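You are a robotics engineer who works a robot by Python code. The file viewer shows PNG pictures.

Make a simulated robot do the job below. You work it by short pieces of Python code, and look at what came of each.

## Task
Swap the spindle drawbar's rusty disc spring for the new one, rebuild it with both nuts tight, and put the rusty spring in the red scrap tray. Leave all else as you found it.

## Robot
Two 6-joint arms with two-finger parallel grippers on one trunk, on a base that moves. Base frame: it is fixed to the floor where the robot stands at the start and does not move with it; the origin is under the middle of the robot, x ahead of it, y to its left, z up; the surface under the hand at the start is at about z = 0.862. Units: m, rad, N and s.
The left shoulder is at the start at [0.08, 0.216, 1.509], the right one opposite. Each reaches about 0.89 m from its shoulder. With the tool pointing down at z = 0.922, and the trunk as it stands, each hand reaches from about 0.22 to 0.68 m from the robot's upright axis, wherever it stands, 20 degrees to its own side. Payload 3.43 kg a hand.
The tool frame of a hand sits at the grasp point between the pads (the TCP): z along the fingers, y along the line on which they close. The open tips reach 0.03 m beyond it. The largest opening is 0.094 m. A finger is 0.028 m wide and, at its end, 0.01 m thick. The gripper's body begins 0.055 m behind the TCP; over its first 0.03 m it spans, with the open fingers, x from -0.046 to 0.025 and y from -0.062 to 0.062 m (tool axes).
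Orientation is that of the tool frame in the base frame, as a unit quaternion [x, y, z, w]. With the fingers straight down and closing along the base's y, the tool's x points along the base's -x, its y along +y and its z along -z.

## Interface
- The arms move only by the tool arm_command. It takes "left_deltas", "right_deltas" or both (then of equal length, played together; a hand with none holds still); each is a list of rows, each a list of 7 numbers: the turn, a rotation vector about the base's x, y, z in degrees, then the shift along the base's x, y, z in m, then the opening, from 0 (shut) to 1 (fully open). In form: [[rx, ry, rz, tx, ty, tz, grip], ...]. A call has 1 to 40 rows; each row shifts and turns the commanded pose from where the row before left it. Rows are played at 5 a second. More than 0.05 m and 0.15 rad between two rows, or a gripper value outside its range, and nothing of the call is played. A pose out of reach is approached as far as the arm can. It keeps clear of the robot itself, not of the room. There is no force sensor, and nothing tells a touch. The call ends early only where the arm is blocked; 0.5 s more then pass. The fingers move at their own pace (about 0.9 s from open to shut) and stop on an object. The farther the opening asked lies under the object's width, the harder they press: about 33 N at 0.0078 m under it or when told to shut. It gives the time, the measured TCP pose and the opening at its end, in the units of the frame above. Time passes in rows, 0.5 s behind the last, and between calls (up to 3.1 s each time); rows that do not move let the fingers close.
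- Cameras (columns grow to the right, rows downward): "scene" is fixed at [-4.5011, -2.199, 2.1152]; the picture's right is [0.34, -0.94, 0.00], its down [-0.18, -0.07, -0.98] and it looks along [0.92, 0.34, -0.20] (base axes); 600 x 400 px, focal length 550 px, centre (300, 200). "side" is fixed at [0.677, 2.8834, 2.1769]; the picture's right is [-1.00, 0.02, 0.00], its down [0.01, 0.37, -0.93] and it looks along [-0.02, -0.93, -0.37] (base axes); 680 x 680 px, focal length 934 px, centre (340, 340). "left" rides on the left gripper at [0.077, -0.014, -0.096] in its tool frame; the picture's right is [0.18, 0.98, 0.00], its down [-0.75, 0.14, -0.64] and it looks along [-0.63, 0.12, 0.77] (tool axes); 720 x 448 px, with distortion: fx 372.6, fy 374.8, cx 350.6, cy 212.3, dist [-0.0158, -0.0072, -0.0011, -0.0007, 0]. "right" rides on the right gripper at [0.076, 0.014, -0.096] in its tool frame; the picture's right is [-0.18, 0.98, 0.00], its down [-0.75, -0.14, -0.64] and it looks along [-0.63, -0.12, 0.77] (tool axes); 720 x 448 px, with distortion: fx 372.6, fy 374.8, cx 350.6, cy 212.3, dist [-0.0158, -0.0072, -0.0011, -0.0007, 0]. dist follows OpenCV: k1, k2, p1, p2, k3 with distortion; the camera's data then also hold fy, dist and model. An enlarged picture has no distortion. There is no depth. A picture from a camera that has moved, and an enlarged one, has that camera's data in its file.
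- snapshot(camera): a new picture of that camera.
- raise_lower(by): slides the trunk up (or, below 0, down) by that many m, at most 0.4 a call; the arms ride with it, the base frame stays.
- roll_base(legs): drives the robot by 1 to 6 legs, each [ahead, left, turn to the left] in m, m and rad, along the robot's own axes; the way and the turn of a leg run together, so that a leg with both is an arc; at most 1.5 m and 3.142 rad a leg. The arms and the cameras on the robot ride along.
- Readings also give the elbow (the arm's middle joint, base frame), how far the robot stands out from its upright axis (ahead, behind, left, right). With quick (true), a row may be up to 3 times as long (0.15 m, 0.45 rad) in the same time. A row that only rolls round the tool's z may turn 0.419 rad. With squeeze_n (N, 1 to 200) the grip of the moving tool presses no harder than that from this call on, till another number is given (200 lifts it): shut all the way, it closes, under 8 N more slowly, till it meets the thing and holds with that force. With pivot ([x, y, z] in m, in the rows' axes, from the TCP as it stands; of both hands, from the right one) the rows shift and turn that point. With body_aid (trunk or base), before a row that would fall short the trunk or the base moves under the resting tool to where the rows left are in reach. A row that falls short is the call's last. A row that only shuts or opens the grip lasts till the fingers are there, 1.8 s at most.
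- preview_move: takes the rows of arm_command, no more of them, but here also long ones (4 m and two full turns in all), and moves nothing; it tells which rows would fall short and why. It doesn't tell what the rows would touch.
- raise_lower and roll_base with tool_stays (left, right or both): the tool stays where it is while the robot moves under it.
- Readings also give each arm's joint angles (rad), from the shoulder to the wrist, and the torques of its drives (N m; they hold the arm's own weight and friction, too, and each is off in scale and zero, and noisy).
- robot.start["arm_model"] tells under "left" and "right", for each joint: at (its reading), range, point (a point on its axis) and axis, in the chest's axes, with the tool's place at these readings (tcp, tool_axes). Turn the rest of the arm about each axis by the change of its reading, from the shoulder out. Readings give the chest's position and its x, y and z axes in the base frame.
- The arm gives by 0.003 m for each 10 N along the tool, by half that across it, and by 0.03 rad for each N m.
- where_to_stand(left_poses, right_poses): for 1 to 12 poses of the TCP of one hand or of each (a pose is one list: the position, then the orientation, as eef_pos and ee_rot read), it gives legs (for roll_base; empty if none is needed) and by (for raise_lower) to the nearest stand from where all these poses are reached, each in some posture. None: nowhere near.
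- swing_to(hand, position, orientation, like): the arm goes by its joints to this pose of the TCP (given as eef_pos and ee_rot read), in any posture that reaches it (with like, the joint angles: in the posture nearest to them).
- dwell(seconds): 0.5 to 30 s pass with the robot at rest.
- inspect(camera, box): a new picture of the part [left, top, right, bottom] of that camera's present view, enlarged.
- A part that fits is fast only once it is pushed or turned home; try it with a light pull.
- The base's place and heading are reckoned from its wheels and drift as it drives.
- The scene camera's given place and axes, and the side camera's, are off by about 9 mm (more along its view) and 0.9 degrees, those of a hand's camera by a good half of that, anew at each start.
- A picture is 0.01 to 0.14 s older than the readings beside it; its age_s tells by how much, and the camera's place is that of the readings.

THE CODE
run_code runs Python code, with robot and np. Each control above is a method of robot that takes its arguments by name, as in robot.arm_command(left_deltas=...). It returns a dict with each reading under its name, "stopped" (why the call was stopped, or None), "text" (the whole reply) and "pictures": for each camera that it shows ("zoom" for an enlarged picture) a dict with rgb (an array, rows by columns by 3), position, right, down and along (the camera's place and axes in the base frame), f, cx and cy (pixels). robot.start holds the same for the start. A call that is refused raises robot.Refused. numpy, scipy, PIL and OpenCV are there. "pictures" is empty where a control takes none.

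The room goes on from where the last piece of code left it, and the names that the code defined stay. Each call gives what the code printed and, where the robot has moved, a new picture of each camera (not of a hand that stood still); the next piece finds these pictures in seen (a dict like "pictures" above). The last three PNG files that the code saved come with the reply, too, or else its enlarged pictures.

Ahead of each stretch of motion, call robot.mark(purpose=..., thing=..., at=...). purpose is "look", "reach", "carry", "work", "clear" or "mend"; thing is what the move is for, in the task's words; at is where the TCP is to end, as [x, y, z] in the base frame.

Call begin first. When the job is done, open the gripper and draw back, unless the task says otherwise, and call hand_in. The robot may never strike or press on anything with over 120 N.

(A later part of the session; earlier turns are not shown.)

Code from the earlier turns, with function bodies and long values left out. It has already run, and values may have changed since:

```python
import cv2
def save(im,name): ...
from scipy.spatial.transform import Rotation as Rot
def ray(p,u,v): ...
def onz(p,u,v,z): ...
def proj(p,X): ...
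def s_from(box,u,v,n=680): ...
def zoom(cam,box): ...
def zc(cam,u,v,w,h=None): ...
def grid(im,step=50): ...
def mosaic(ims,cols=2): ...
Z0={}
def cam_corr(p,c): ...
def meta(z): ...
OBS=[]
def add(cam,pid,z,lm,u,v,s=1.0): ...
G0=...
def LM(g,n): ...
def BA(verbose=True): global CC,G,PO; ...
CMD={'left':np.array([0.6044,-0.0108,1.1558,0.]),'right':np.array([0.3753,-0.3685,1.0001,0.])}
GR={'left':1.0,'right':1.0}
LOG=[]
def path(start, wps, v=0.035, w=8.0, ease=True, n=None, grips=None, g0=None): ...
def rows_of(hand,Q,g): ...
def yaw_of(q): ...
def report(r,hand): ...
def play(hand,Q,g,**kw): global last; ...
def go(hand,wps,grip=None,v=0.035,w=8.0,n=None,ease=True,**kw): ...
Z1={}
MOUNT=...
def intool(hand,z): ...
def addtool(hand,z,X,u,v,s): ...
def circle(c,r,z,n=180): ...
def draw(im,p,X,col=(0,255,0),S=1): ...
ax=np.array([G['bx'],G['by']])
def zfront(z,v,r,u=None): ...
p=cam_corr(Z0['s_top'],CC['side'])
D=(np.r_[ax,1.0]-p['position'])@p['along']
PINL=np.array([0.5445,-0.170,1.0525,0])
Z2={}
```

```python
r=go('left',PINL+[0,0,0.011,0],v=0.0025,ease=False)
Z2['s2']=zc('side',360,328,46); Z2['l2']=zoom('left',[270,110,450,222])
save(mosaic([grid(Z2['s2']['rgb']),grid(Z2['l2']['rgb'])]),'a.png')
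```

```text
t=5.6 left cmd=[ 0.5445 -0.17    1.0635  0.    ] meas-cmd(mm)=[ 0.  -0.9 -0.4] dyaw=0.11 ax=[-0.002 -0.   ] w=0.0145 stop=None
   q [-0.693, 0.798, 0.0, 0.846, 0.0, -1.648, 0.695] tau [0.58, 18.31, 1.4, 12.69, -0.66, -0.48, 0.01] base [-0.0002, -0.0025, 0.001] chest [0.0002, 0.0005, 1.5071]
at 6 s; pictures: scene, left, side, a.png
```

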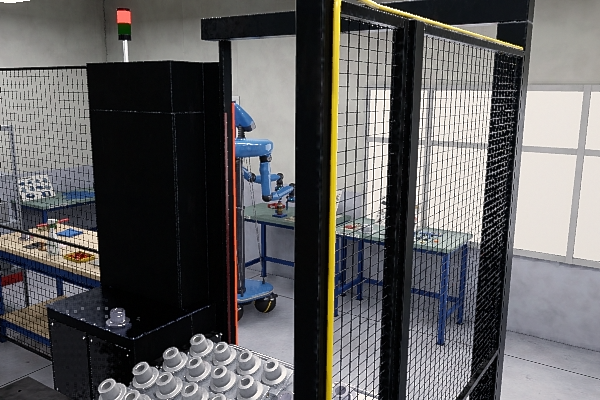

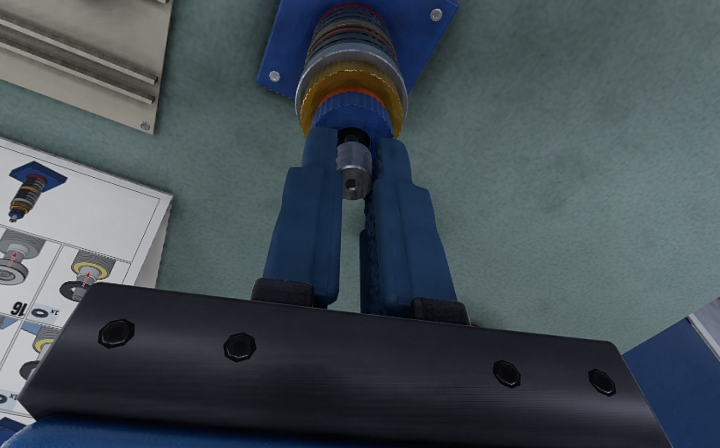

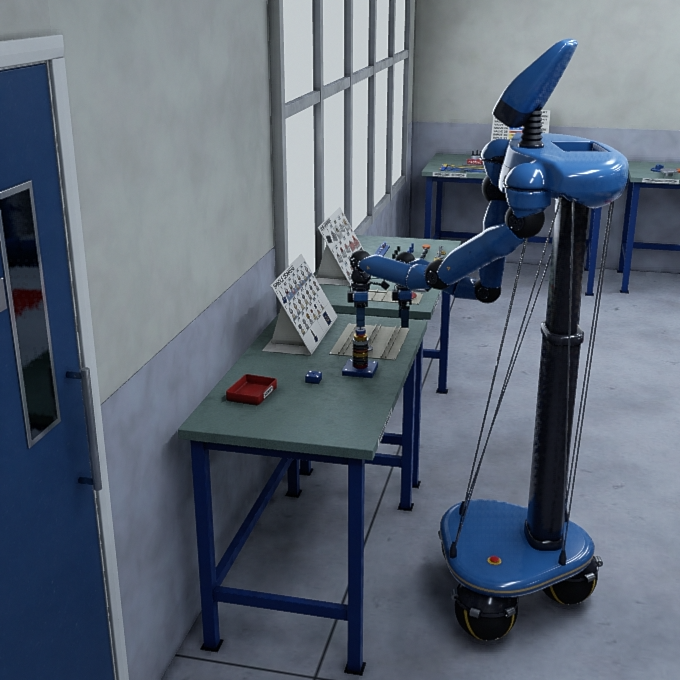

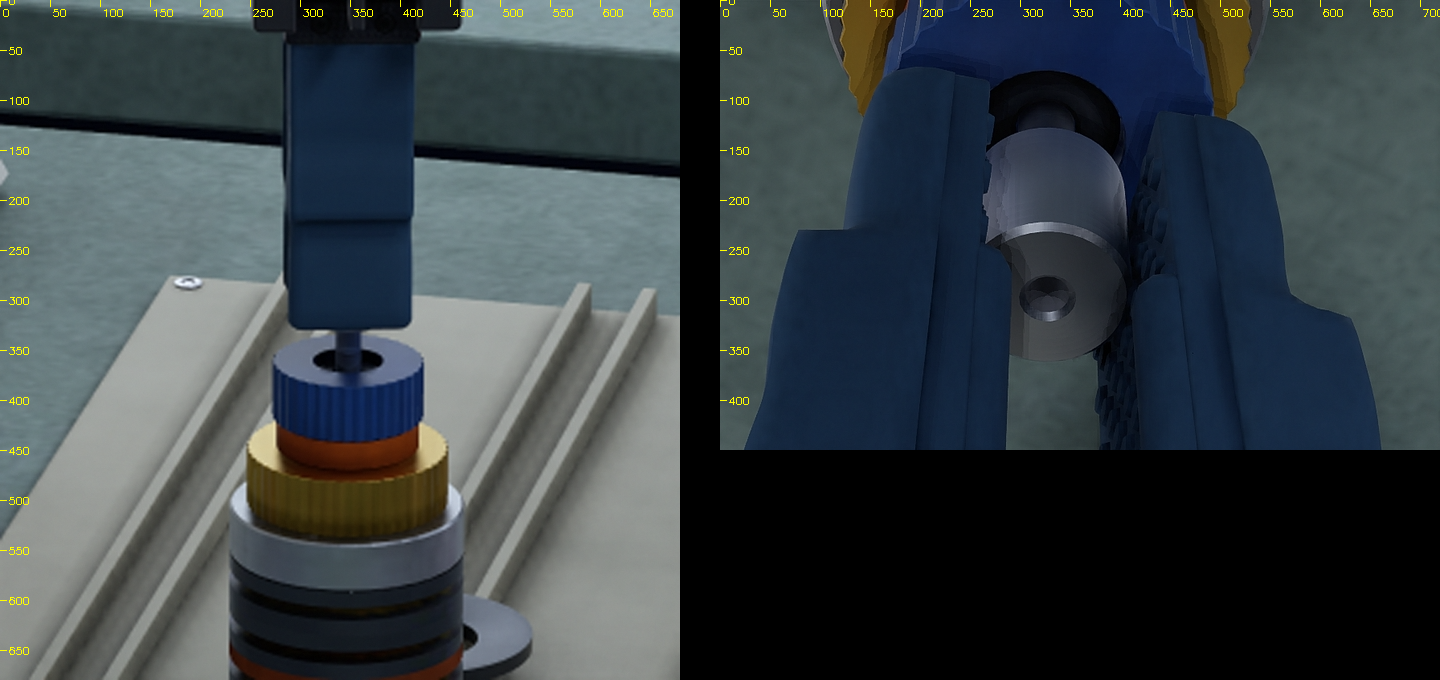

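```python
from scipy.interpolate import PchipInterpolator, CubicSpline
def smooth(Q,start,k=1):
    # round the corners of a row sequence, keeping the end
    Q=np.vstack([start,Q,Q[-1]])
    for _ in range(k):
        Q[1:-1]=0.25*Q[:-2]+0.5*Q[1:-1]+0.25*Q[2:]
    return Q[1:]
def both(QL,gL,QR,gR,preview=False,**kw):
    global last
    n=max(len(QL),len(QR))
    def pad(Q,g):
        Q=np.array(Q,float); g=np.full(len(Q),g,float) if np.ndim(g)==0 else np.array(g,float)
        return np.vstack([Q]+[Q[-1:]]*(n-len(Q))),np.r_[g,[g[-1]]*(n-len(g))]
    QL,gL=pad(QL,gL);QR,gR=pad(QR,gR)
    a=dict(left_deltas=rows_of('left',QL,gL),right_deltas=rows_of('right',QR,gR))
    if preview: return robot.preview_move(**a)['text']
    r=robot.arm_command(**a,**kw); last=r
    for h,Q,g in(('left',QL,gL),('right',QR,gR)):
        CMD[h]=Q[-1].copy(); GR[h]=float(g[-1]); report(r,h); LOG.append((h,CMD[h].copy(),{k:v for k,v in r.items() if k!='pictures'}))
    if r['stopped']: print(r['text'])
    return r
PARK=np.array([0.635,0.04,1.13,0])
Qa,_=path(CMD['left'],[PINL+[0,0,0.045,0]],v=0.012,ease=False)
Qb,_=path(Qa[-1],[PINL+[0.003,0.008,0.058,0],PARK],v=0.04)
QL=np.vstack([Qa,Qb]); print(len(QL))
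AX=np.array([0.5441,-0.1715])
QR,gR=path(CMD['right'],[[0.43,-0.335,1.03,-45],[0.49,-0.28,1.06,-100],[*AX,1.066,-160]],v=0.03,w=8.3,grips=[0.9,0.8,0.62],g0=1.0)
print(len(QR)); print(both(QL,0,QR,gR,preview=True))
for i in range(len(QR)): print(QR[i], np.linalg.norm(QR[i,:2]-QL[min(i,len(QL)-1),:2]).round(3))
```

```text
11
21
every row is in reach
[ 0.3788 -0.3664  1.002  -2.8866] 0.257
[ 0.3873 -0.3611  1.0067 -9.8969] 0.247
[  0.3974  -0.355    1.0122 -18.1443] 0.236
[  0.4074  -0.3489   1.0176 -26.3918] 0.232
[  0.4174  -0.3427   1.0231 -34.6392] 0.251
[  0.4274  -0.3366   1.0286 -42.8866] 0.276
[  0.4367  -0.3289   1.0333 -51.134 ] 0.302
[  0.4457  -0.3206   1.0378 -59.3814] 0.327
[  0.4547  -0.3124   1.0423 -67.6289] 0.352
[  0.4637  -0.3041   1.0468 -75.8763] 0.372
[  0.4727  -0.2959   1.0513 -84.1237] 0.373
[  0.4817  -0.2876   1.0558 -92.3711] 0.362
[   0.4906   -0.2789    1.0601 -100.6186] 0.35
[   0.498    -0.264     1.0609 -108.866 ] 0.333
[   0.5054   -0.2491    1.0617 -117.1134] 0.317
[   0.5129   -0.2341    1.0625 -125.3608] 0.3
[   0.5203   -0.2192    1.0634 -133.6082] 0.283
[   0.5277   -0.2043    1.0642 -141.8557] 0.267
[   0.5352   -0.1894    1.065  -150.1031] 0.25
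[   0.5415   -0.1767    1.0657 -157.1134] 0.236
[   0.5441   -0.1715    1.066  -160.    ] 0.23
at 6 s; pictures: scene, side
```

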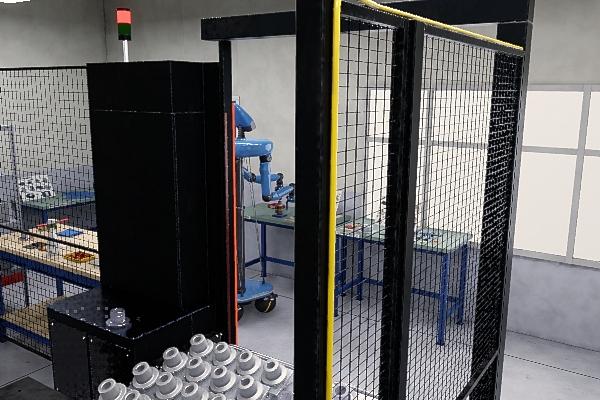

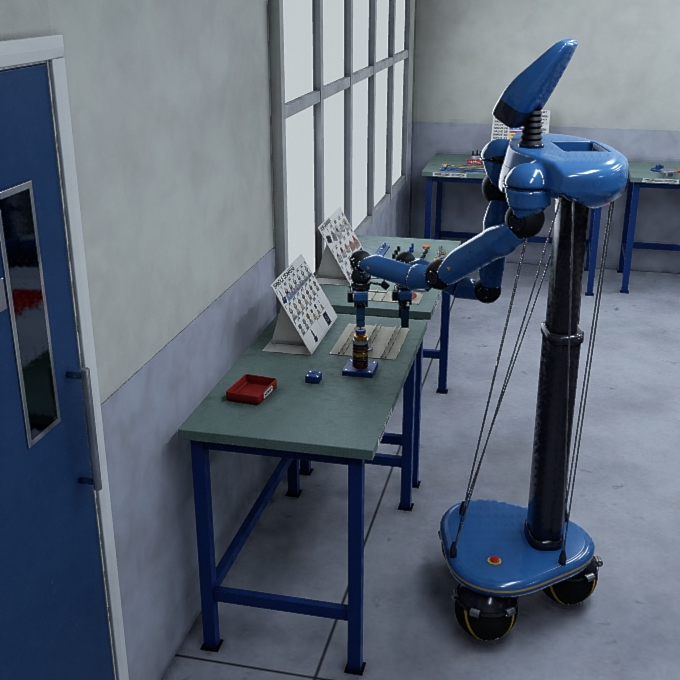

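```python
PARK=np.array([0.64,0.06,1.13,0])
Qb,_=path(Qa[-1],[PINL+[0.003,0.008,0.058,0],PARK],v=0.04)
QL=np.vstack([Qa,Qb])
robot.mark(purpose='reach',thing='blue lock nut (left hand takes the pin aside)',at=[0.5441,-0.1715,1.038])
r=both(QL,0,QR,gR)
```

```text
t=10.4 left cmd=[0.64 0.06 1.13 0.  ] meas-cmd(mm)=[ 2.5  1.8 -2.5] dyaw=0.11 ax=[-0.002  0.002] w=0.0145 stop=None
   q [-0.269, 0.738, 0.0, 1.161, -0.003, -1.902, 0.269] tau [-1.01, 16.35, 1.42, 11.38, -0.26, -0.31, 0.08] base [-0.0002, -0.0026, 0.001] chest [0.0006, 0.0004, 1.507]
t=10.4 right cmd=[   0.5441   -0.1715    1.066  -160.    ] meas-cmd(mm)=[ 1.6  1.6 -1.5] dyaw=-0.08 ax=[0.0016 0.0023] w=0.0581 stop=None
   q [-0.094, 0.353, 0.0, 1.614, 0.002, -1.967, 2.89] tau [0.74, 14.66, 0.05, 6.97, 0.04, -0.12, -0.04] base [-0.0002, -0.0026, 0.001] chest [0.0006, 0.0004, 1.507]
at 10 s; pictures: scene, right, left, side
```

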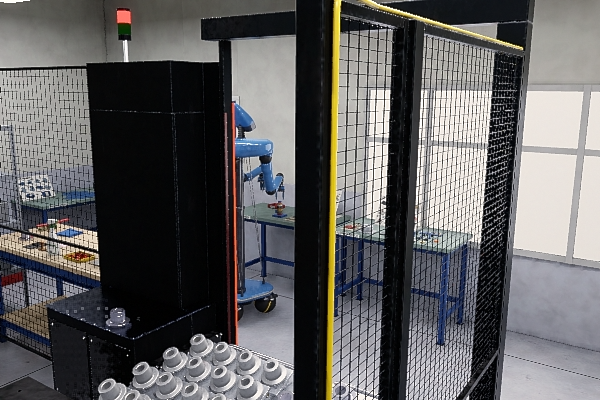

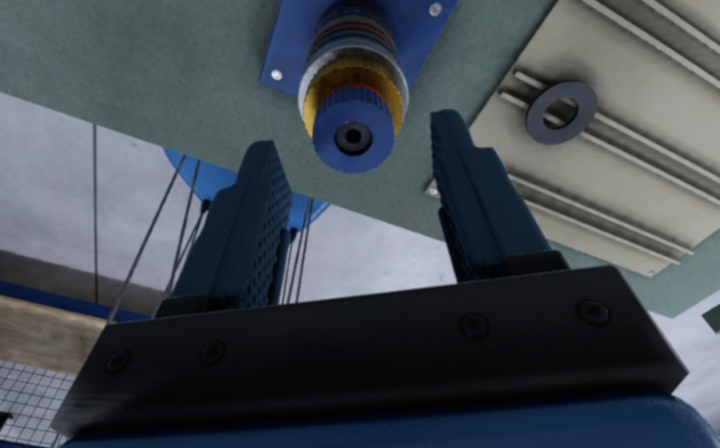

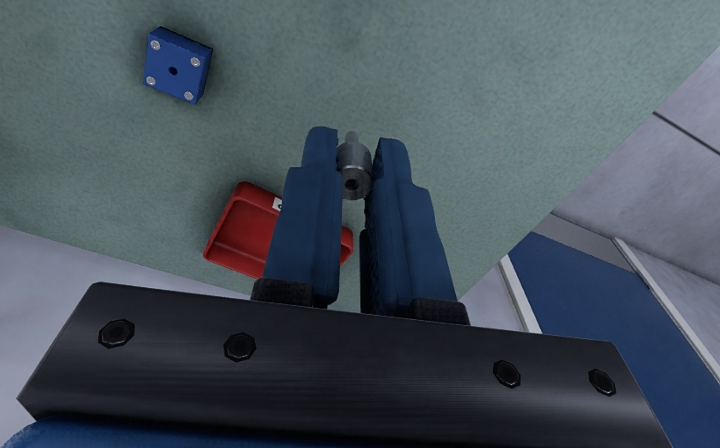

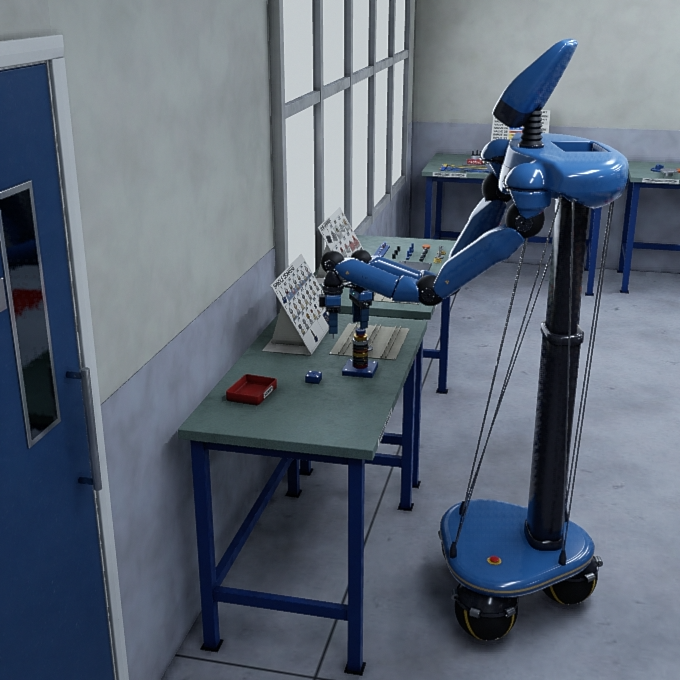

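```python
Z3={}
Z3['top']=zoom('right',[292,100,412,175])
Z3['b1']=zoom('right',[230,40,350,115])
Z3['b2']=zoom('right',[370,0,490,75])
Z3['f1']=zoom('right',[220,125,340,200])
Z3['f2']=zoom('right',[390,100,550,200])
Z3['sp']=zoom('right',[490,60,630,147])
Z3['t']=zoom('right',[590,220,710,295])
Z3['s']=zc('side',360,328,46)
Z3['sl']=zc('side',333,325,46)
save(mosaic([grid(Z3[k]['rgb']) for k in ['top','b1','b2','f1','f2','sp']]),'a.png')
save(mosaic([grid(Z3[k]['rgb']) for k in ['t','s','sl']]),'b.png')
print(meta(Z3['top']))
def pose_from_cam(hand,z):
    Rm=np.c_[MOUNT[hand]['right'],MOUNT[hand]['down'],MOUNT[hand]['along']]; Rc=np.c_[z['right'],z['down'],z['along']]
    R=Rc@Rm.T; return np.array(z['position'])-R@MOUNT[hand]['position'],np.degrees(Rot.from_matrix(R).as_euler('ZYX'))
print(pose_from_cam('right',Z3['top']),last['right_eef_pos'])
```

```text
{'position': array([ 0.6206, -0.1599,  1.1618]), 'right': array([ 0.1582, -0.9874, -0.0045]), 'down': array([-0.7561, -0.124 ,  0.6426]), 'along': array([-0.6351, -0.0982, -0.7661]), 'f': 2232.6, 'cx': 351.2, 'cy': 670.9, 'age_s': 0.022}
(array([ 0.544 , -0.172 ,  1.0655]), array([-160.2863,    0.0587,   -0.2512])) [0.5457, -0.1699, 1.0645]
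at 10 s; pictures: a.png, b.png
```

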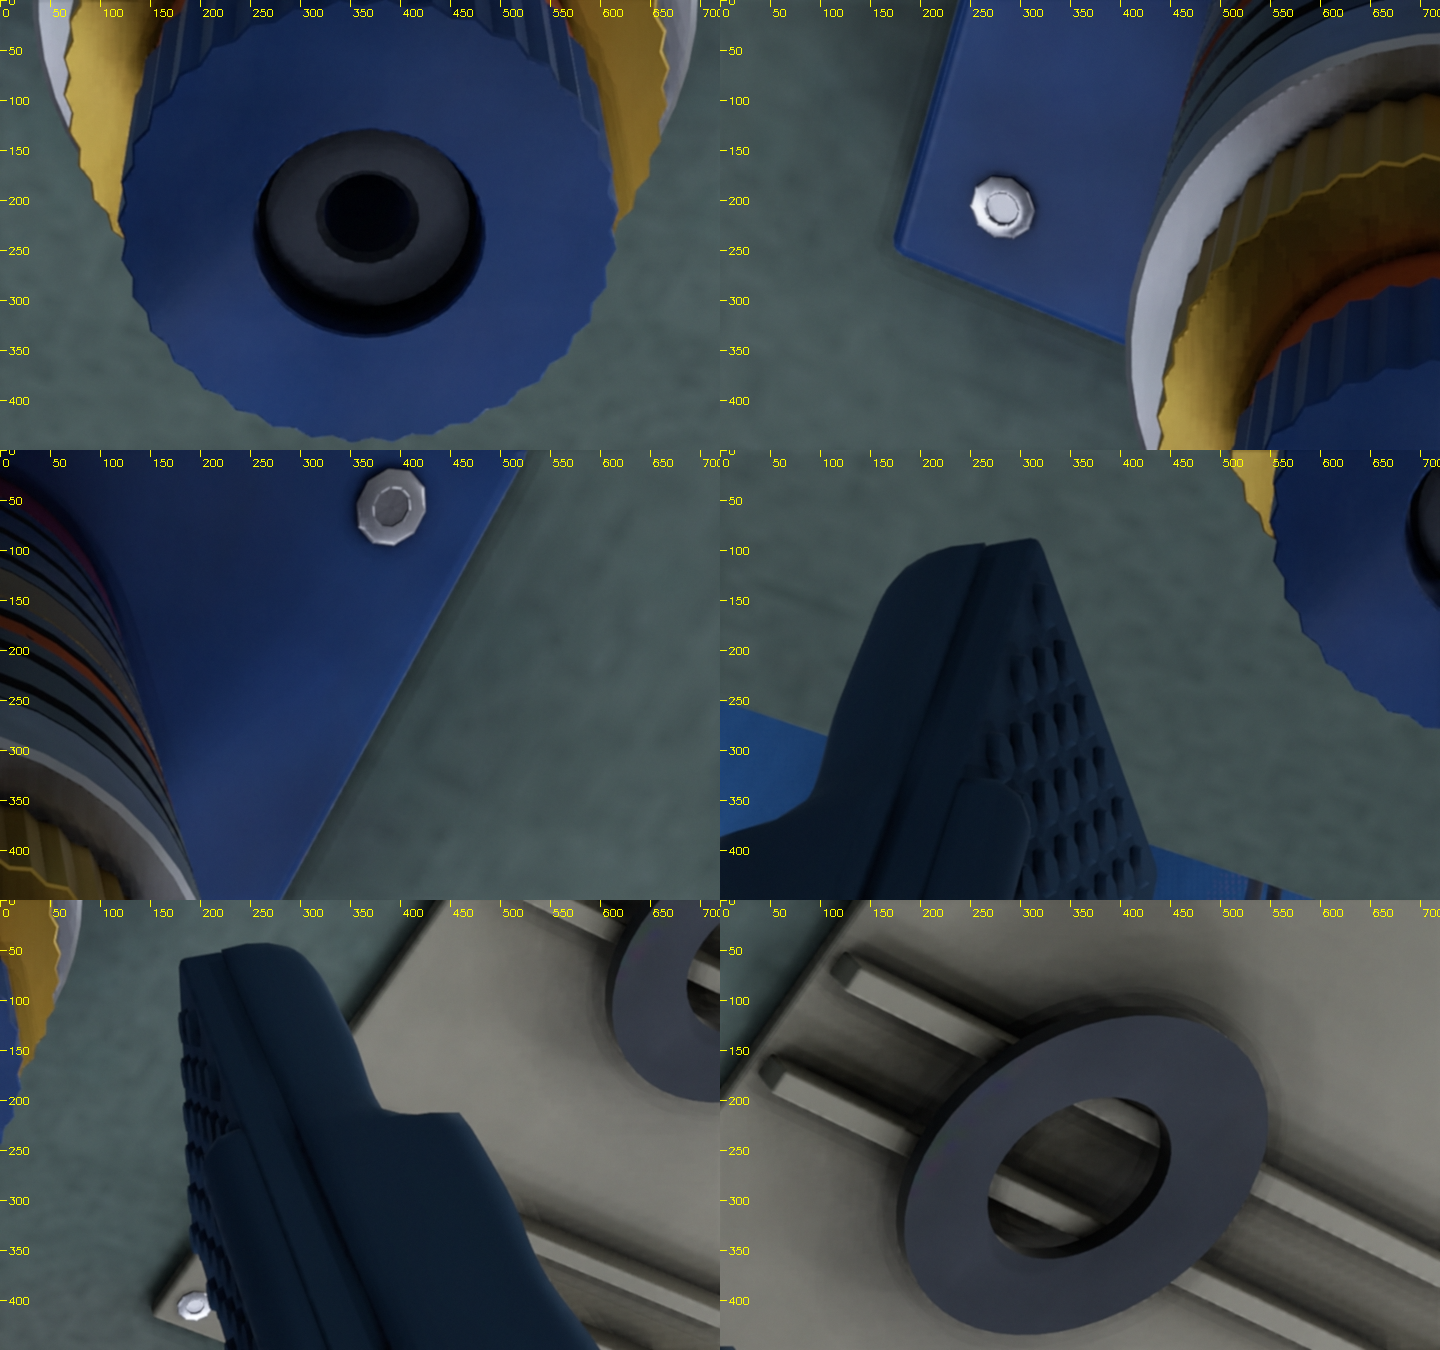

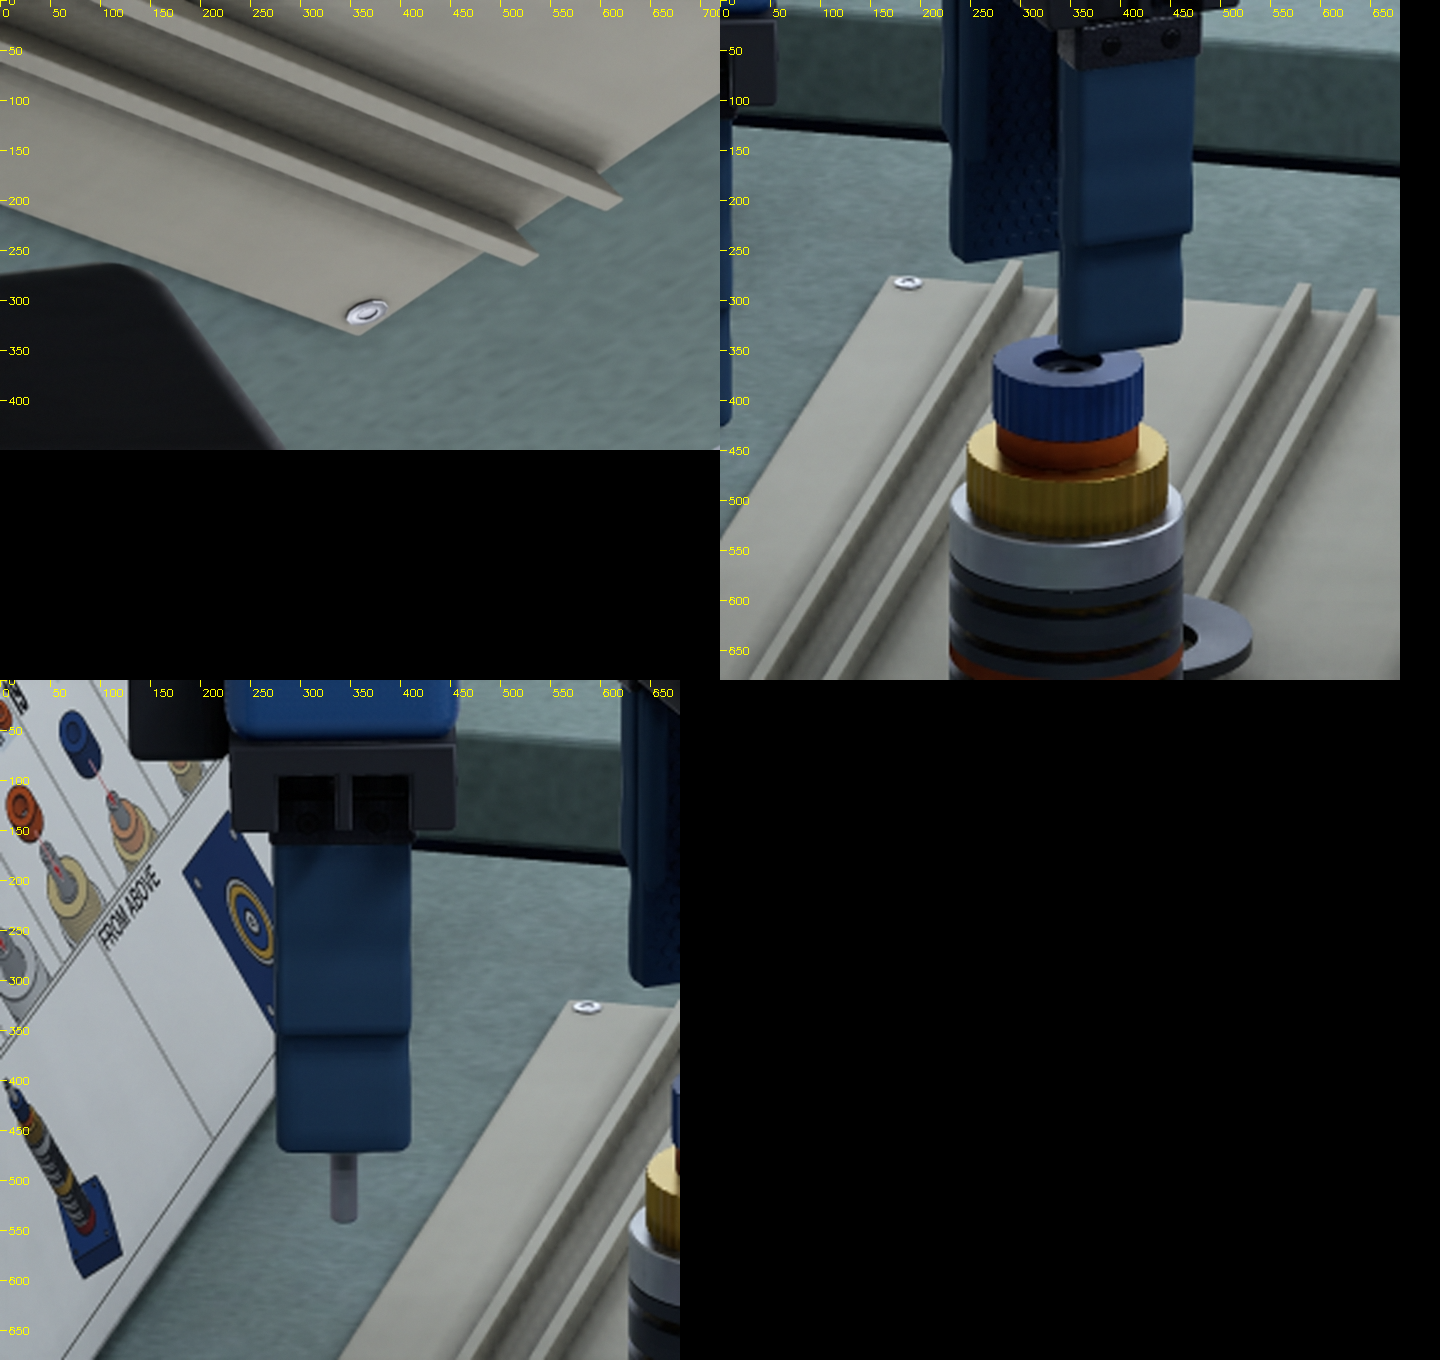

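```python
G0['nutz']=1.0203
_LM=LM
def LM(g,n):
    if isinstance(n,str) and n=='nut': return np.array([g['bx'],g['by'],g['nutz']])
    return _LM(g,n)
add('right','r1',Z3['top'],'nut',369,232,2)
add('side',None,Z3['s'],'nut',347.5,360,1)
add('right','r1',Z3['b1'],'b-+',282,207,1.5); add('right','r1',Z3['b2'],'b+-',391,57,1.5)
add('right','r1',Z3['t'],'t--',366,312,1.5); add('right','r1',Z3['f2'],'t-+',194,406,1.5)
addtool('right',Z3['f1'],(-.013,-.030,-.03),319,90,5)
addtool('right',Z3['f2'],(-.013,.030,-.03),180,61,5)
OBS[:]=[o for o in OBS if not(o[1]=='r0' and o[3]=='t-+')]
BA()
def hand_true(hand,z,pid):
    p=cam_corr(z,PO[pid]); return pose_from_cam(hand,p)
print(hand_true('right',Z3['top'],'r1'))
print(hand_true('right',Z0['r_base'],'r0'),hand_true('left',Z1['pin'],'l1'))
```

```text
side None b+- [ 0.6 -0.1]
side None b-- [ 0.7 -0.3]
side None b-+ [-0.7  0.4]
side None b++ [-0.7  0.1]
side None k+- [0.1 0.2]
side None k-- [0.1 0. ]
side None k-+ [ 0.2 -0.5]
side None k++ [-0.1  0.4]
side None t+- [ 0.1 -0. ]
side None t-- [0.1 0.2]
side None t-+ [ 0.4 -0.1]
side None t++ [-0.1 -0.4]
side None pin [-0.1 -0.1]
side None (0.6045, 0.0435, 1.1258) [ 0.7 -0.5]
side None (0.3755, -0.3145, 0.9701) [-2.6  0.9]
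right r0 b-- [0.1 2. ]
right r0 b-+ [-0.5 -0.8]
right r0 t-- [ 0.1 -0.2]
left l0 k-- [0.3 0. ]
left l0 k-+ [0.2 0.3]
left l0 k++ [ 0.  -0.5]
left l0 k+- [-0.5  0.2]
left l1 pin [ 0.4 -0.1]
left l1 b+- [-0.2  0. ]
left l1 b-+ [-0.3 -0.4]
left l1 t++ [ 0.2 -0. ]
left l1 k-- [-0.1  0.3]
left l1 k+- [-0.1 -0. ]
side None (0.5435, -0.14300000000000002, 1.0707) [-2.7  0.4]
left None (-0.013, -0.0218, -0.03) [-0.6  1.9]
left None (-0.013, 0.0218, -0.03) [-2.  -0.1]
left None (-0.013, -0.0479, -0.03) [-0.1  0.4]
right None (-0.013, 0.0479, -0.03) [ 0.8 -1.2]
right r1 nut [-0.2  0.2]
side None nut [0.2 0.1]
right r1 b-+ [0.2 0.3]
right r1 b+- [-0.3 -0.4]
right r1 t-- [0.3 0. ]
right r1 t-+ [ 0.3 -0.4]
right None (-0.013, -0.03, -0.03) [-0.9 -0. ]
right None (-0.013, 0.03, -0.03) [ 0.9 -1.4]
{'bx': (np.float64(0.5438), np.float64(0.4)), 'by': (np.float64(-0.1713), np.float64(0.6)), 'bz': (np.float64(0.8815), np.float64(0.7)), 'ba': (np.float64(0.043), np.float64(0.1)), 'byaw': (np.float64(-0.2515), np.float64(2.0)), 'kx': (np.float64(0.7088), np.float64(0.6)), 'ky': (np.float64(-0.0895), np.float64(0.7)), 'kz': (np.float64(0.8877), np.float64(0.7)), 'ka': (np.float64(0.017), np.float64(0.1)), 'kyaw': (np.float64(-0.2501), np.float64(4.2)), 'tx': (np.float64(0.4914), np.float64(0.6)), 'ty': (np.float64(-0.4564), np.float64(0.9)), 'tz': (np.float64(0.8657), np.float64(0.8)), 'ta': (np.float64(0.1179), np.float64(0.4)), 'tb': (np.float64(0.1576), np.float64(0.5)), 'tyaw': (np.float64(-0.2508), np.float64(1.8)), 'pinz': (np.float64(1.039), np.float64(0.5)), 'nutz': (np.float64(1.0197), np.float64(0.5))}
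{'side': array([-0.0056,  0.0008,  0.    ,  0.0024, -0.0006,  0.0005]), 'left': array([-0.0005, -0.0021,  0.0003,  0.002 , -0.0014, -0.0038]), 'right': array([-0.0026,  0.0003, -0.001 , -0.0003,  0.0051,  0.0024])}
{'l0': array([ 0.0002,  0.0002,  0.0001, -0.0001,  0.0001,  0.    ]), 'l1': array([ 0.0006, -0.0011, -0.0003,  0.0003,  0.    , -0.0001]), 'r0': array([-0.0004,  0.0015,  0.001 , -0.0004, -0.0003,  0.0004]), 'r1': array([ 0.0001, -0.0007, -0.0006,  0.0003,  0.0005, -0.0003])}
cost 9.266009584984323
(array([ 0.545 , -0.1721,  1.0655]), array([-160.2533,    0.0737,   -0.2356]))
(array([ 0.375 , -0.3693,  1.0001]), array([-0.0661, -0.0315,  0.0278])) (array([ 0.5429, -0.1712,  1.1009]), array([0.046 , 0.072 , 0.1081]))
at 10 s; pictures: none, as the robot has not moved
```

```python
try: print(robot.preview_move(right_deltas=[[0,0,23,0,0,0.0002,0.62]])['text'])
except Exception as e: print(e)
A=np.array([0.5433,-0.1710])
robot.mark(purpose='reach',thing='blue lock nut',at=[*A,1.0385])
r=go('right',[*A,1.0385,-160],grip=0.50,v=0.015)
r=play('right',[CMD['right']],0.0)
Z4={}; Z4['a']=zoom('right',[262,110,442,222]); Z4['sa']=zc('side',360,328,46)
robot.mark(purpose='work',thing='blue lock nut: unscrew',at=[*A,1.039])
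Q=[[*A,1.0385,y] for y in (-155,-145,-130,-110,-90,-70,-50,-40)]
r=play('right',Q,0.0)
Z4['b']=zoom('right',[262,110,442,222]); Z4['sb']=zc('side',360,328,46)
save(mosaic([grid(Z4[k]['rgb']) for k in ['a','b','sa','sb']]),'a.png')
```

```text
every row is in reach
t=11.9 right cmd=[   0.5433   -0.171     1.0385 -160.    ] meas-cmd(mm)=[-0.8 -0.3 -1. ] dyaw=-0.19 ax=[-0.0043  0.0013] w=0.0522 stop=None
   q [-0.094, 0.332, 0.0, 1.559, 0.003, -1.895, 2.89] tau [0.56, 14.58, -0.03, 7.17, -0.07, 0.05, -0.02] base [-0.0002, -0.0026, 0.001] chest [-0.0005, -0.0011, 1.5083]
t=12.6 right cmd=[   0.5433   -0.171     1.0385 -160.    ] meas-cmd(mm)=[ 0.  -0.2 -1.1] dyaw=-0.08 ax=[-0.0013 -0.0043] w=0.0348 stop=None
   q [-0.099, 0.333, 0.0, 1.559, -0.003, -1.895, 2.892] tau [0.78, 13.59, 0.04, 7.45, -0.23, 0.16, 0.01] base [-0.0002, -0.0026, 0.001] chest [-0.0009, -0.001, 1.5083]
t=14.6 right cmd=[  0.5433  -0.171    1.0385 -40.    ] meas-cmd(mm)=[1.8 0.2 0.4] dyaw=-0.13 ax=[0.0044 0.0005] w=0.0348 stop=None
   q [-0.096, 0.328, 0.0, 1.569, 0.0, -1.892, 0.796] tau [1.07, 12.13, -0.08, 6.19, -0.66, -0.99, -0.11] base [-0.0002, -0.0026, 0.001] chest [0.0019, 0.0007, 1.5077]
at 15 s; pictures: scene, right, side, a.png
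```

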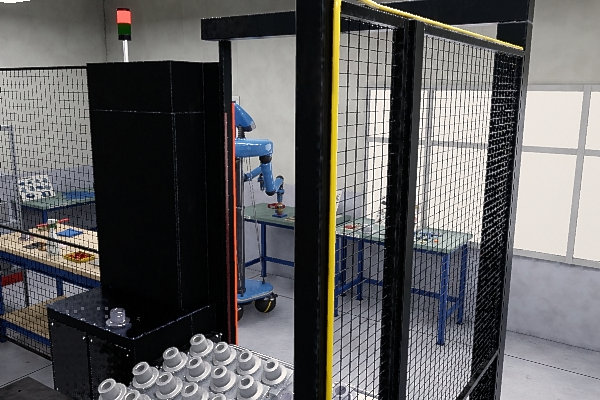

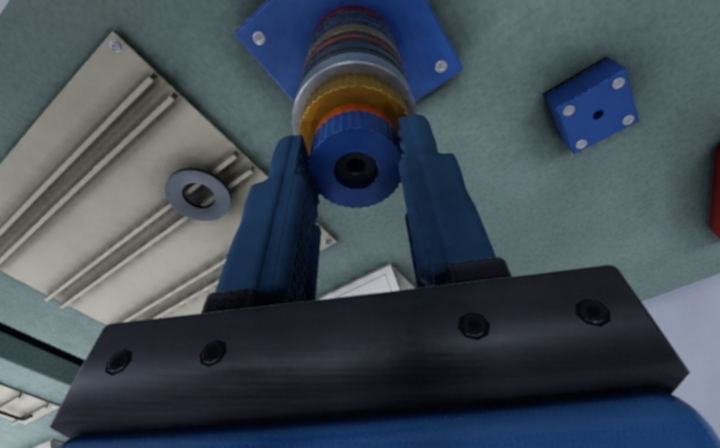

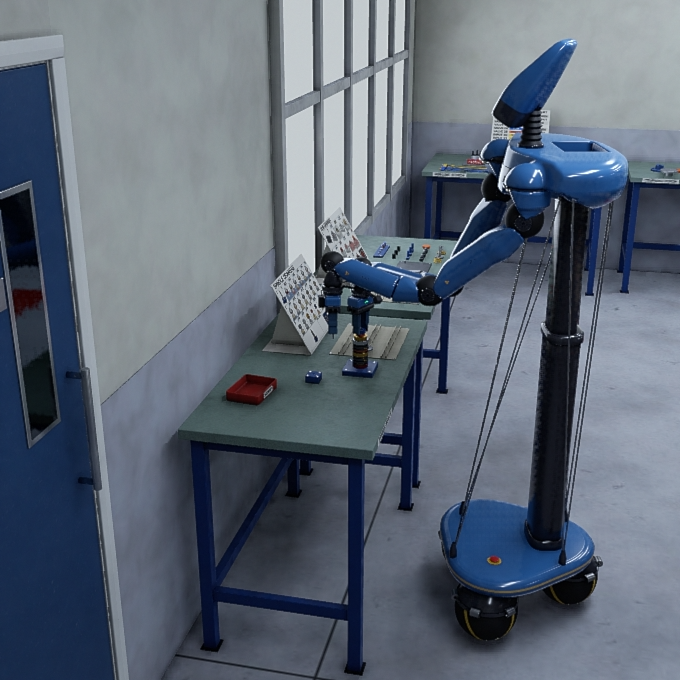

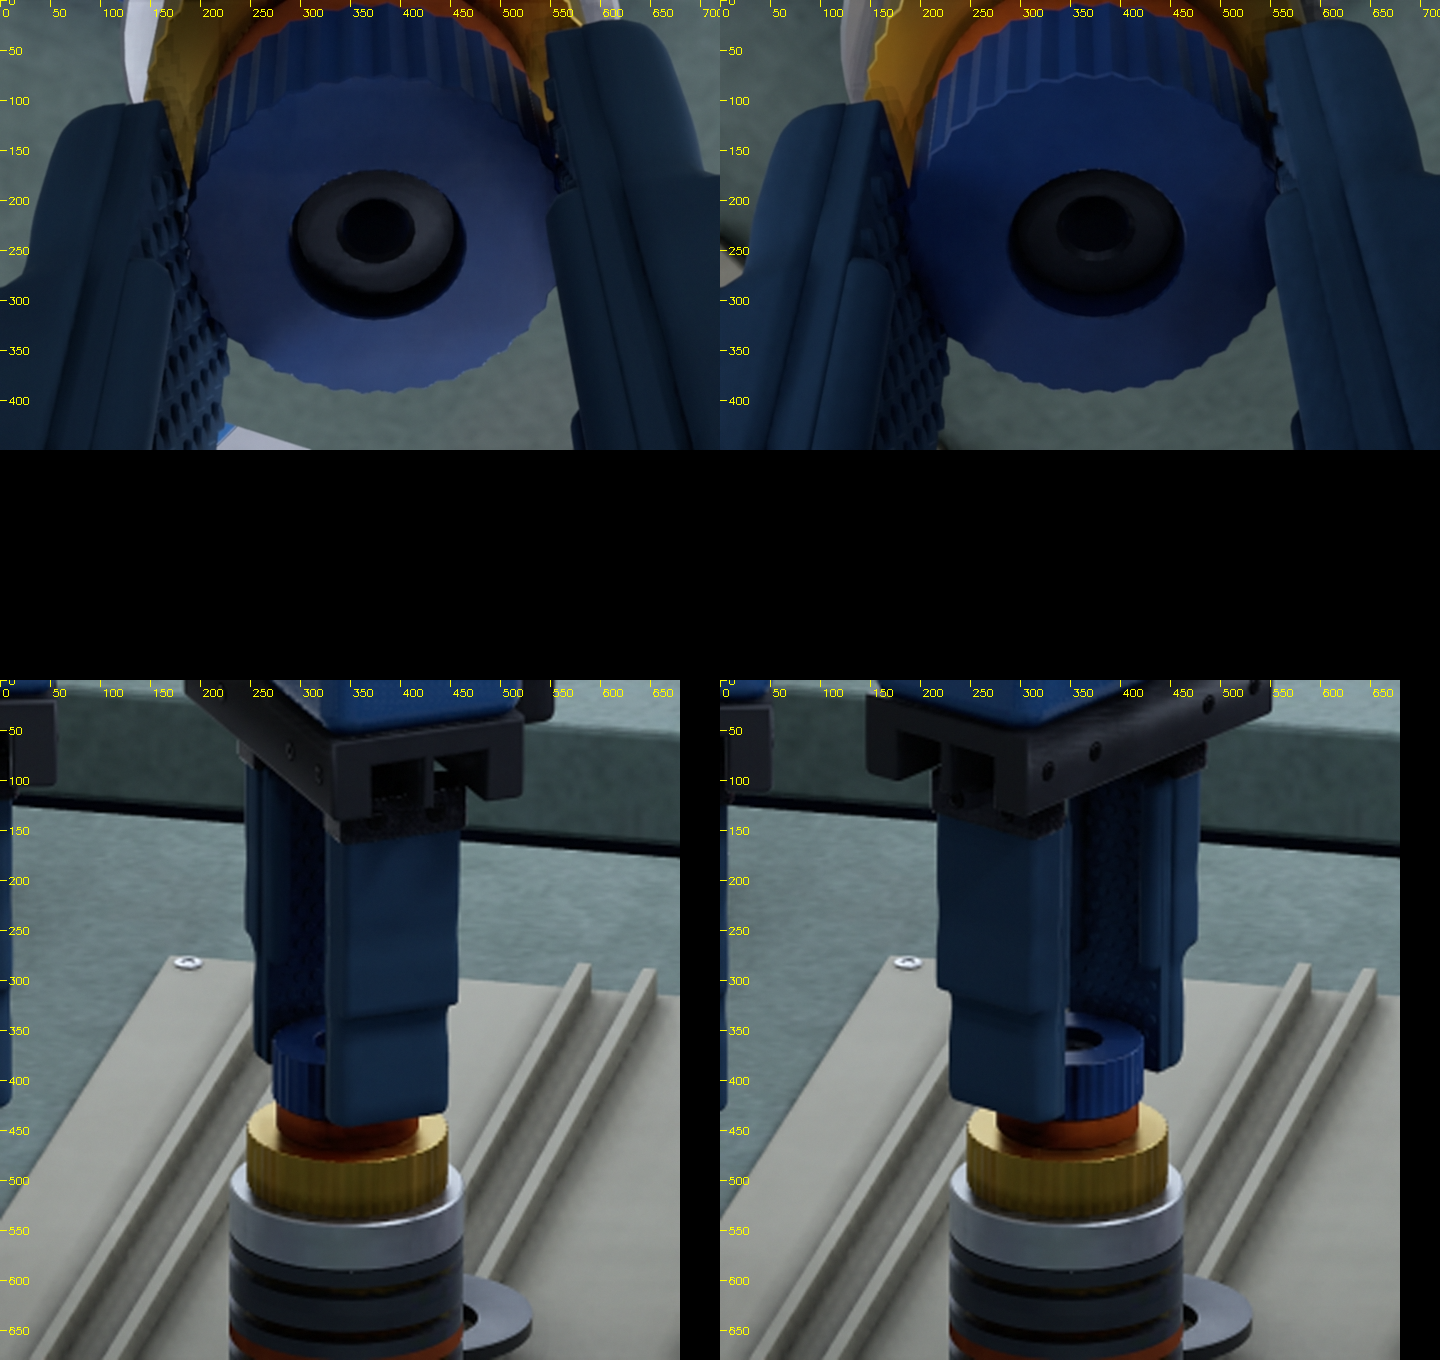

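```python
def edges(z,u0,v0,v1,hw=6,thr=3):
    col=z['rgb'][:,u0-hw:u0+hw+1].astype(float).mean(1)
    g=np.linalg.norm(np.gradient(col,axis=0),axis=1); out=[]
    for i in range(v0,v1):
        if g[i]>g[i-1] and g[i]>=g[i+1] and g[i]>thr:
            d=0.5*(g[i-1]-g[i+1])/(g[i-1]-2*g[i]+g[i+1]); out.append((round(i+d,1),int(g[i])))
    return [(float(a),b) for a,b in out]
print(edges(Z3['s'],375,340,480)); print(edges(Z4['sb'],375,340,480))
def twist(y0,y1,z0,z1,step=23.):
    n=int(np.ceil(abs(y1-y0)/step+1.0)); wt=np.ones(n)
    if n>2: wt[0]=wt[-1]=0.5
    s=np.cumsum(wt)/wt.sum()
    return [[*A,z0+(z1-z0)*t,y0+(y1-y0)*t] for t in s]
r=play('right',twist(-40,172,1.0385,1.0410),0.0)
Z4['c']=zoom('right',[262,110,442,222]); Z4['sc']=zc('side',360,328,46)
print(edges(Z4['sc'],415,340,480),edges(Z3['s'],415,340,480))
save(mosaic([grid(Z4[k]['rgb']) for k in ['c','sc']]),'a.png')
```

```text
[(351.4, 4), (355.1, 12), (366.5, 36), (384.5, 37), (440.4, 23), (466.1, 4), (470.1, 7), (479.5, 27)]
[(339.7, 5), (351.2, 8), (365.9, 17), (380.8, 11), (384.1, 25), (438.4, 21), (440.2, 23), (465.1, 6), (469.8, 6), (479.3, 25)]
t=17.1 right cmd=[  0.5433  -0.171    1.041  172.    ] meas-cmd(mm)=[ 0.7  0.9 -1.8] dyaw=0.09 ax=[-0.0041 -0.0017] w=0.035 stop=None
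   q [-0.098, 0.332, 0.0, 1.564, -0.002, -1.901, -2.906] tau [2.11, 13.88, -0.04, 7.88, -0.85, -0.28, -0.08] base [-0.0002, -0.0026, 0.001] chest [0.0014, 0.0008, 1.5077]
[(341.8, 9), (346.9, 5), (366.6, 5), (371.7, 9), (416.0, 14), (422.1, 14), (428.7, 4), (455.3, 4), (460.6, 3), (467.4, 3), (469.8, 6), (473.9, 17)] [(344.0, 5), (348.9, 61), (352.1, 15), (356.4, 3), (367.1, 8), (371.7, 19), (375.9, 14), (421.1, 15), (426.2, 12), (447.7, 3), (451.0, 3), (455.0, 4), (460.6, 4), (469.8, 9), (473.6, 19)]
at 17 s; pictures: scene, right, side, a.png
```

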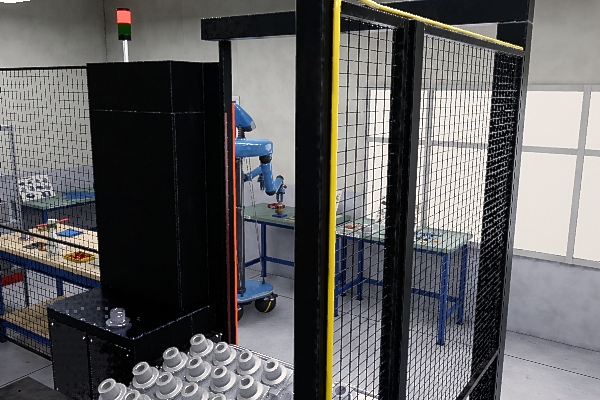

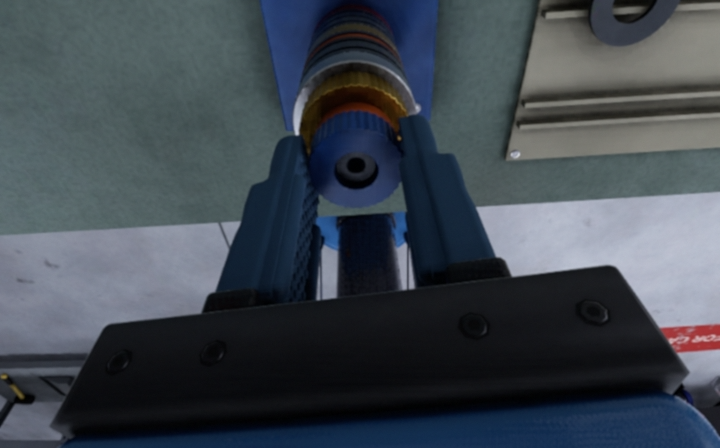

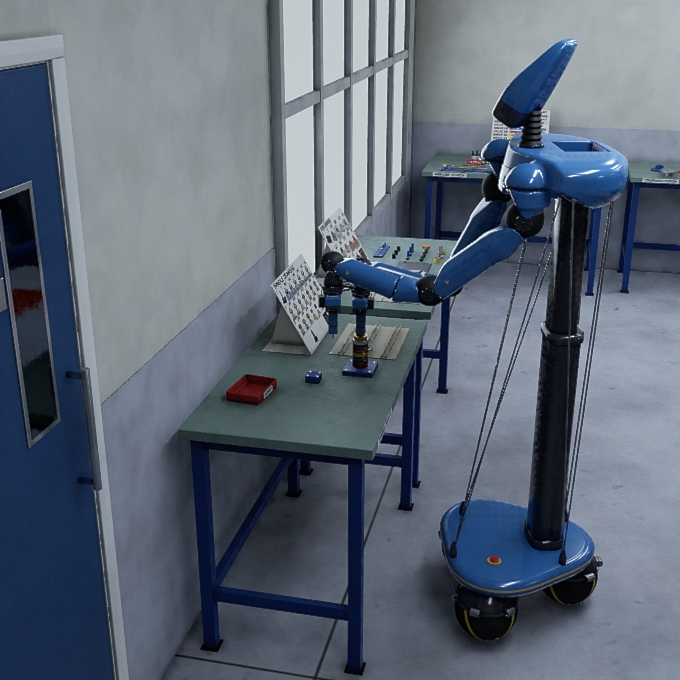

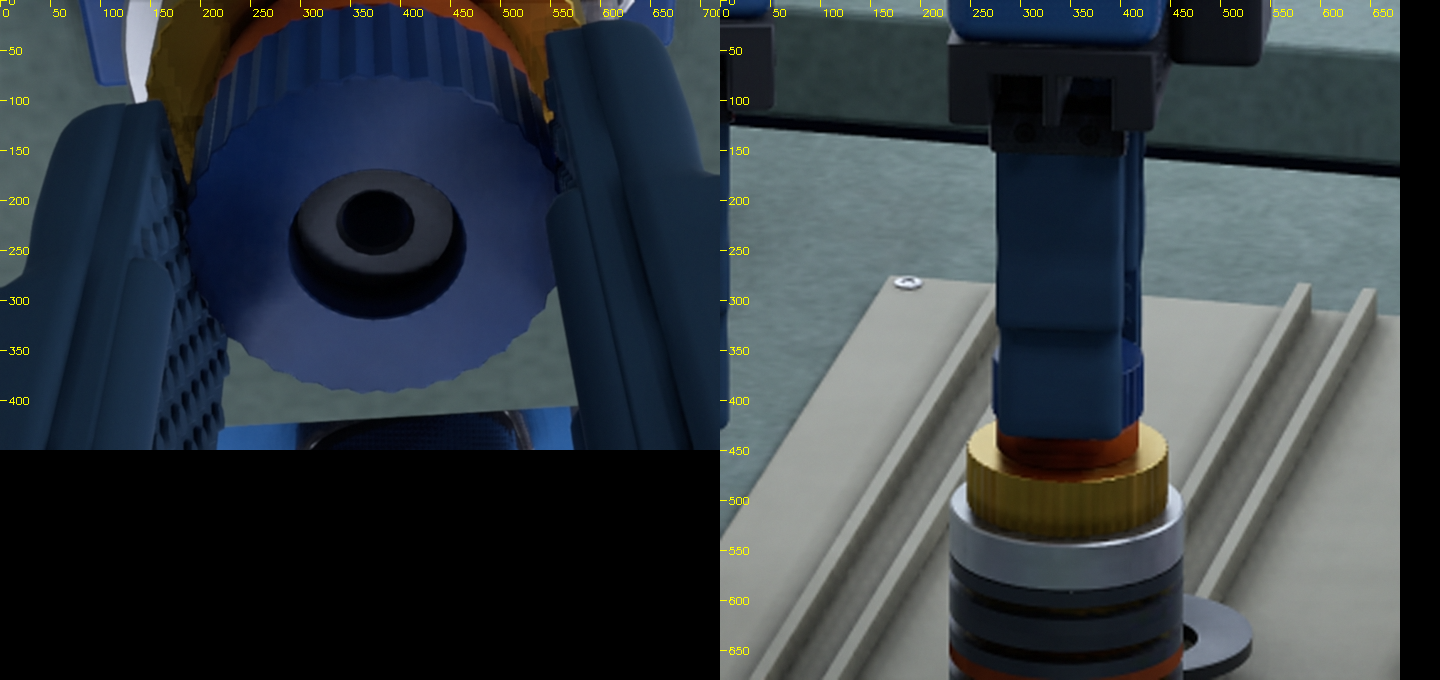

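```python
def tipv(z,u0=340,v0=300,v1=520):
    # lower edge of the near finger, by its blue-grey colour
    return edges(z,u0,v0,v1,hw=15,thr=4)
print(tipv(Z4['sc']))
def stroke(zg,z1,y0=-162,y1=173,op=0.47):
    c=CMD['right'].copy()
    Q=[c]+twist(c[3],y0,c[2],zg); g=[op]*len(Q)
    Q+=[Q[-1]]; g+=[0]
    T=twist(y0,y1,zg,z1); Q+=T; g+=[0]*len(T)
    return play('right',Q,g)
r=stroke(1.0400,1.0432)
Z4['d']=zoom('right',[262,110,442,222]); Z4['sd']=zc('side',360,328,46)
print(tipv(Z4['sd']),edges(Z4['sd'],415,330,480))
save(mosaic([grid(Z4[k]['rgb']) for k in ['d','sd']]),'a.png')
```

```text
[(328.9, 5), (438.0, 12), (467.2, 5), (470.8, 5), (475.2, 5), (481.1, 8)]
t=25.6 right cmd=[  0.5433  -0.171    1.0432 173.    ] meas-cmd(mm)=[ 0.1  0.9 -2.6] dyaw=-0.34 ax=[-0.0019  0.0021] w=0.0349 stop=None
   q [-0.096, 0.332, 0.0, 1.573, 0.002, -1.908, -2.916] tau [0.83, 13.73, 0.11, 7.66, -0.54, -0.41, -0.05] base [-0.0002, -0.0026, 0.001] chest [0.0012, 0.0001, 1.5078]
[(319.6, 6), (430.3, 12), (437.9, 5), (445.3, 4), (467.3, 6), (470.9, 5), (475.2, 8), (479.7, 10)] [(337.5, 7), (361.3, 5), (365.3, 8), (411.4, 14), (415.1, 10), (422.2, 8), (428.7, 6), (455.1, 3), (460.9, 3), (469.9, 5), (473.8, 16)]
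at 26 s; pictures: scene, side, a.png
```

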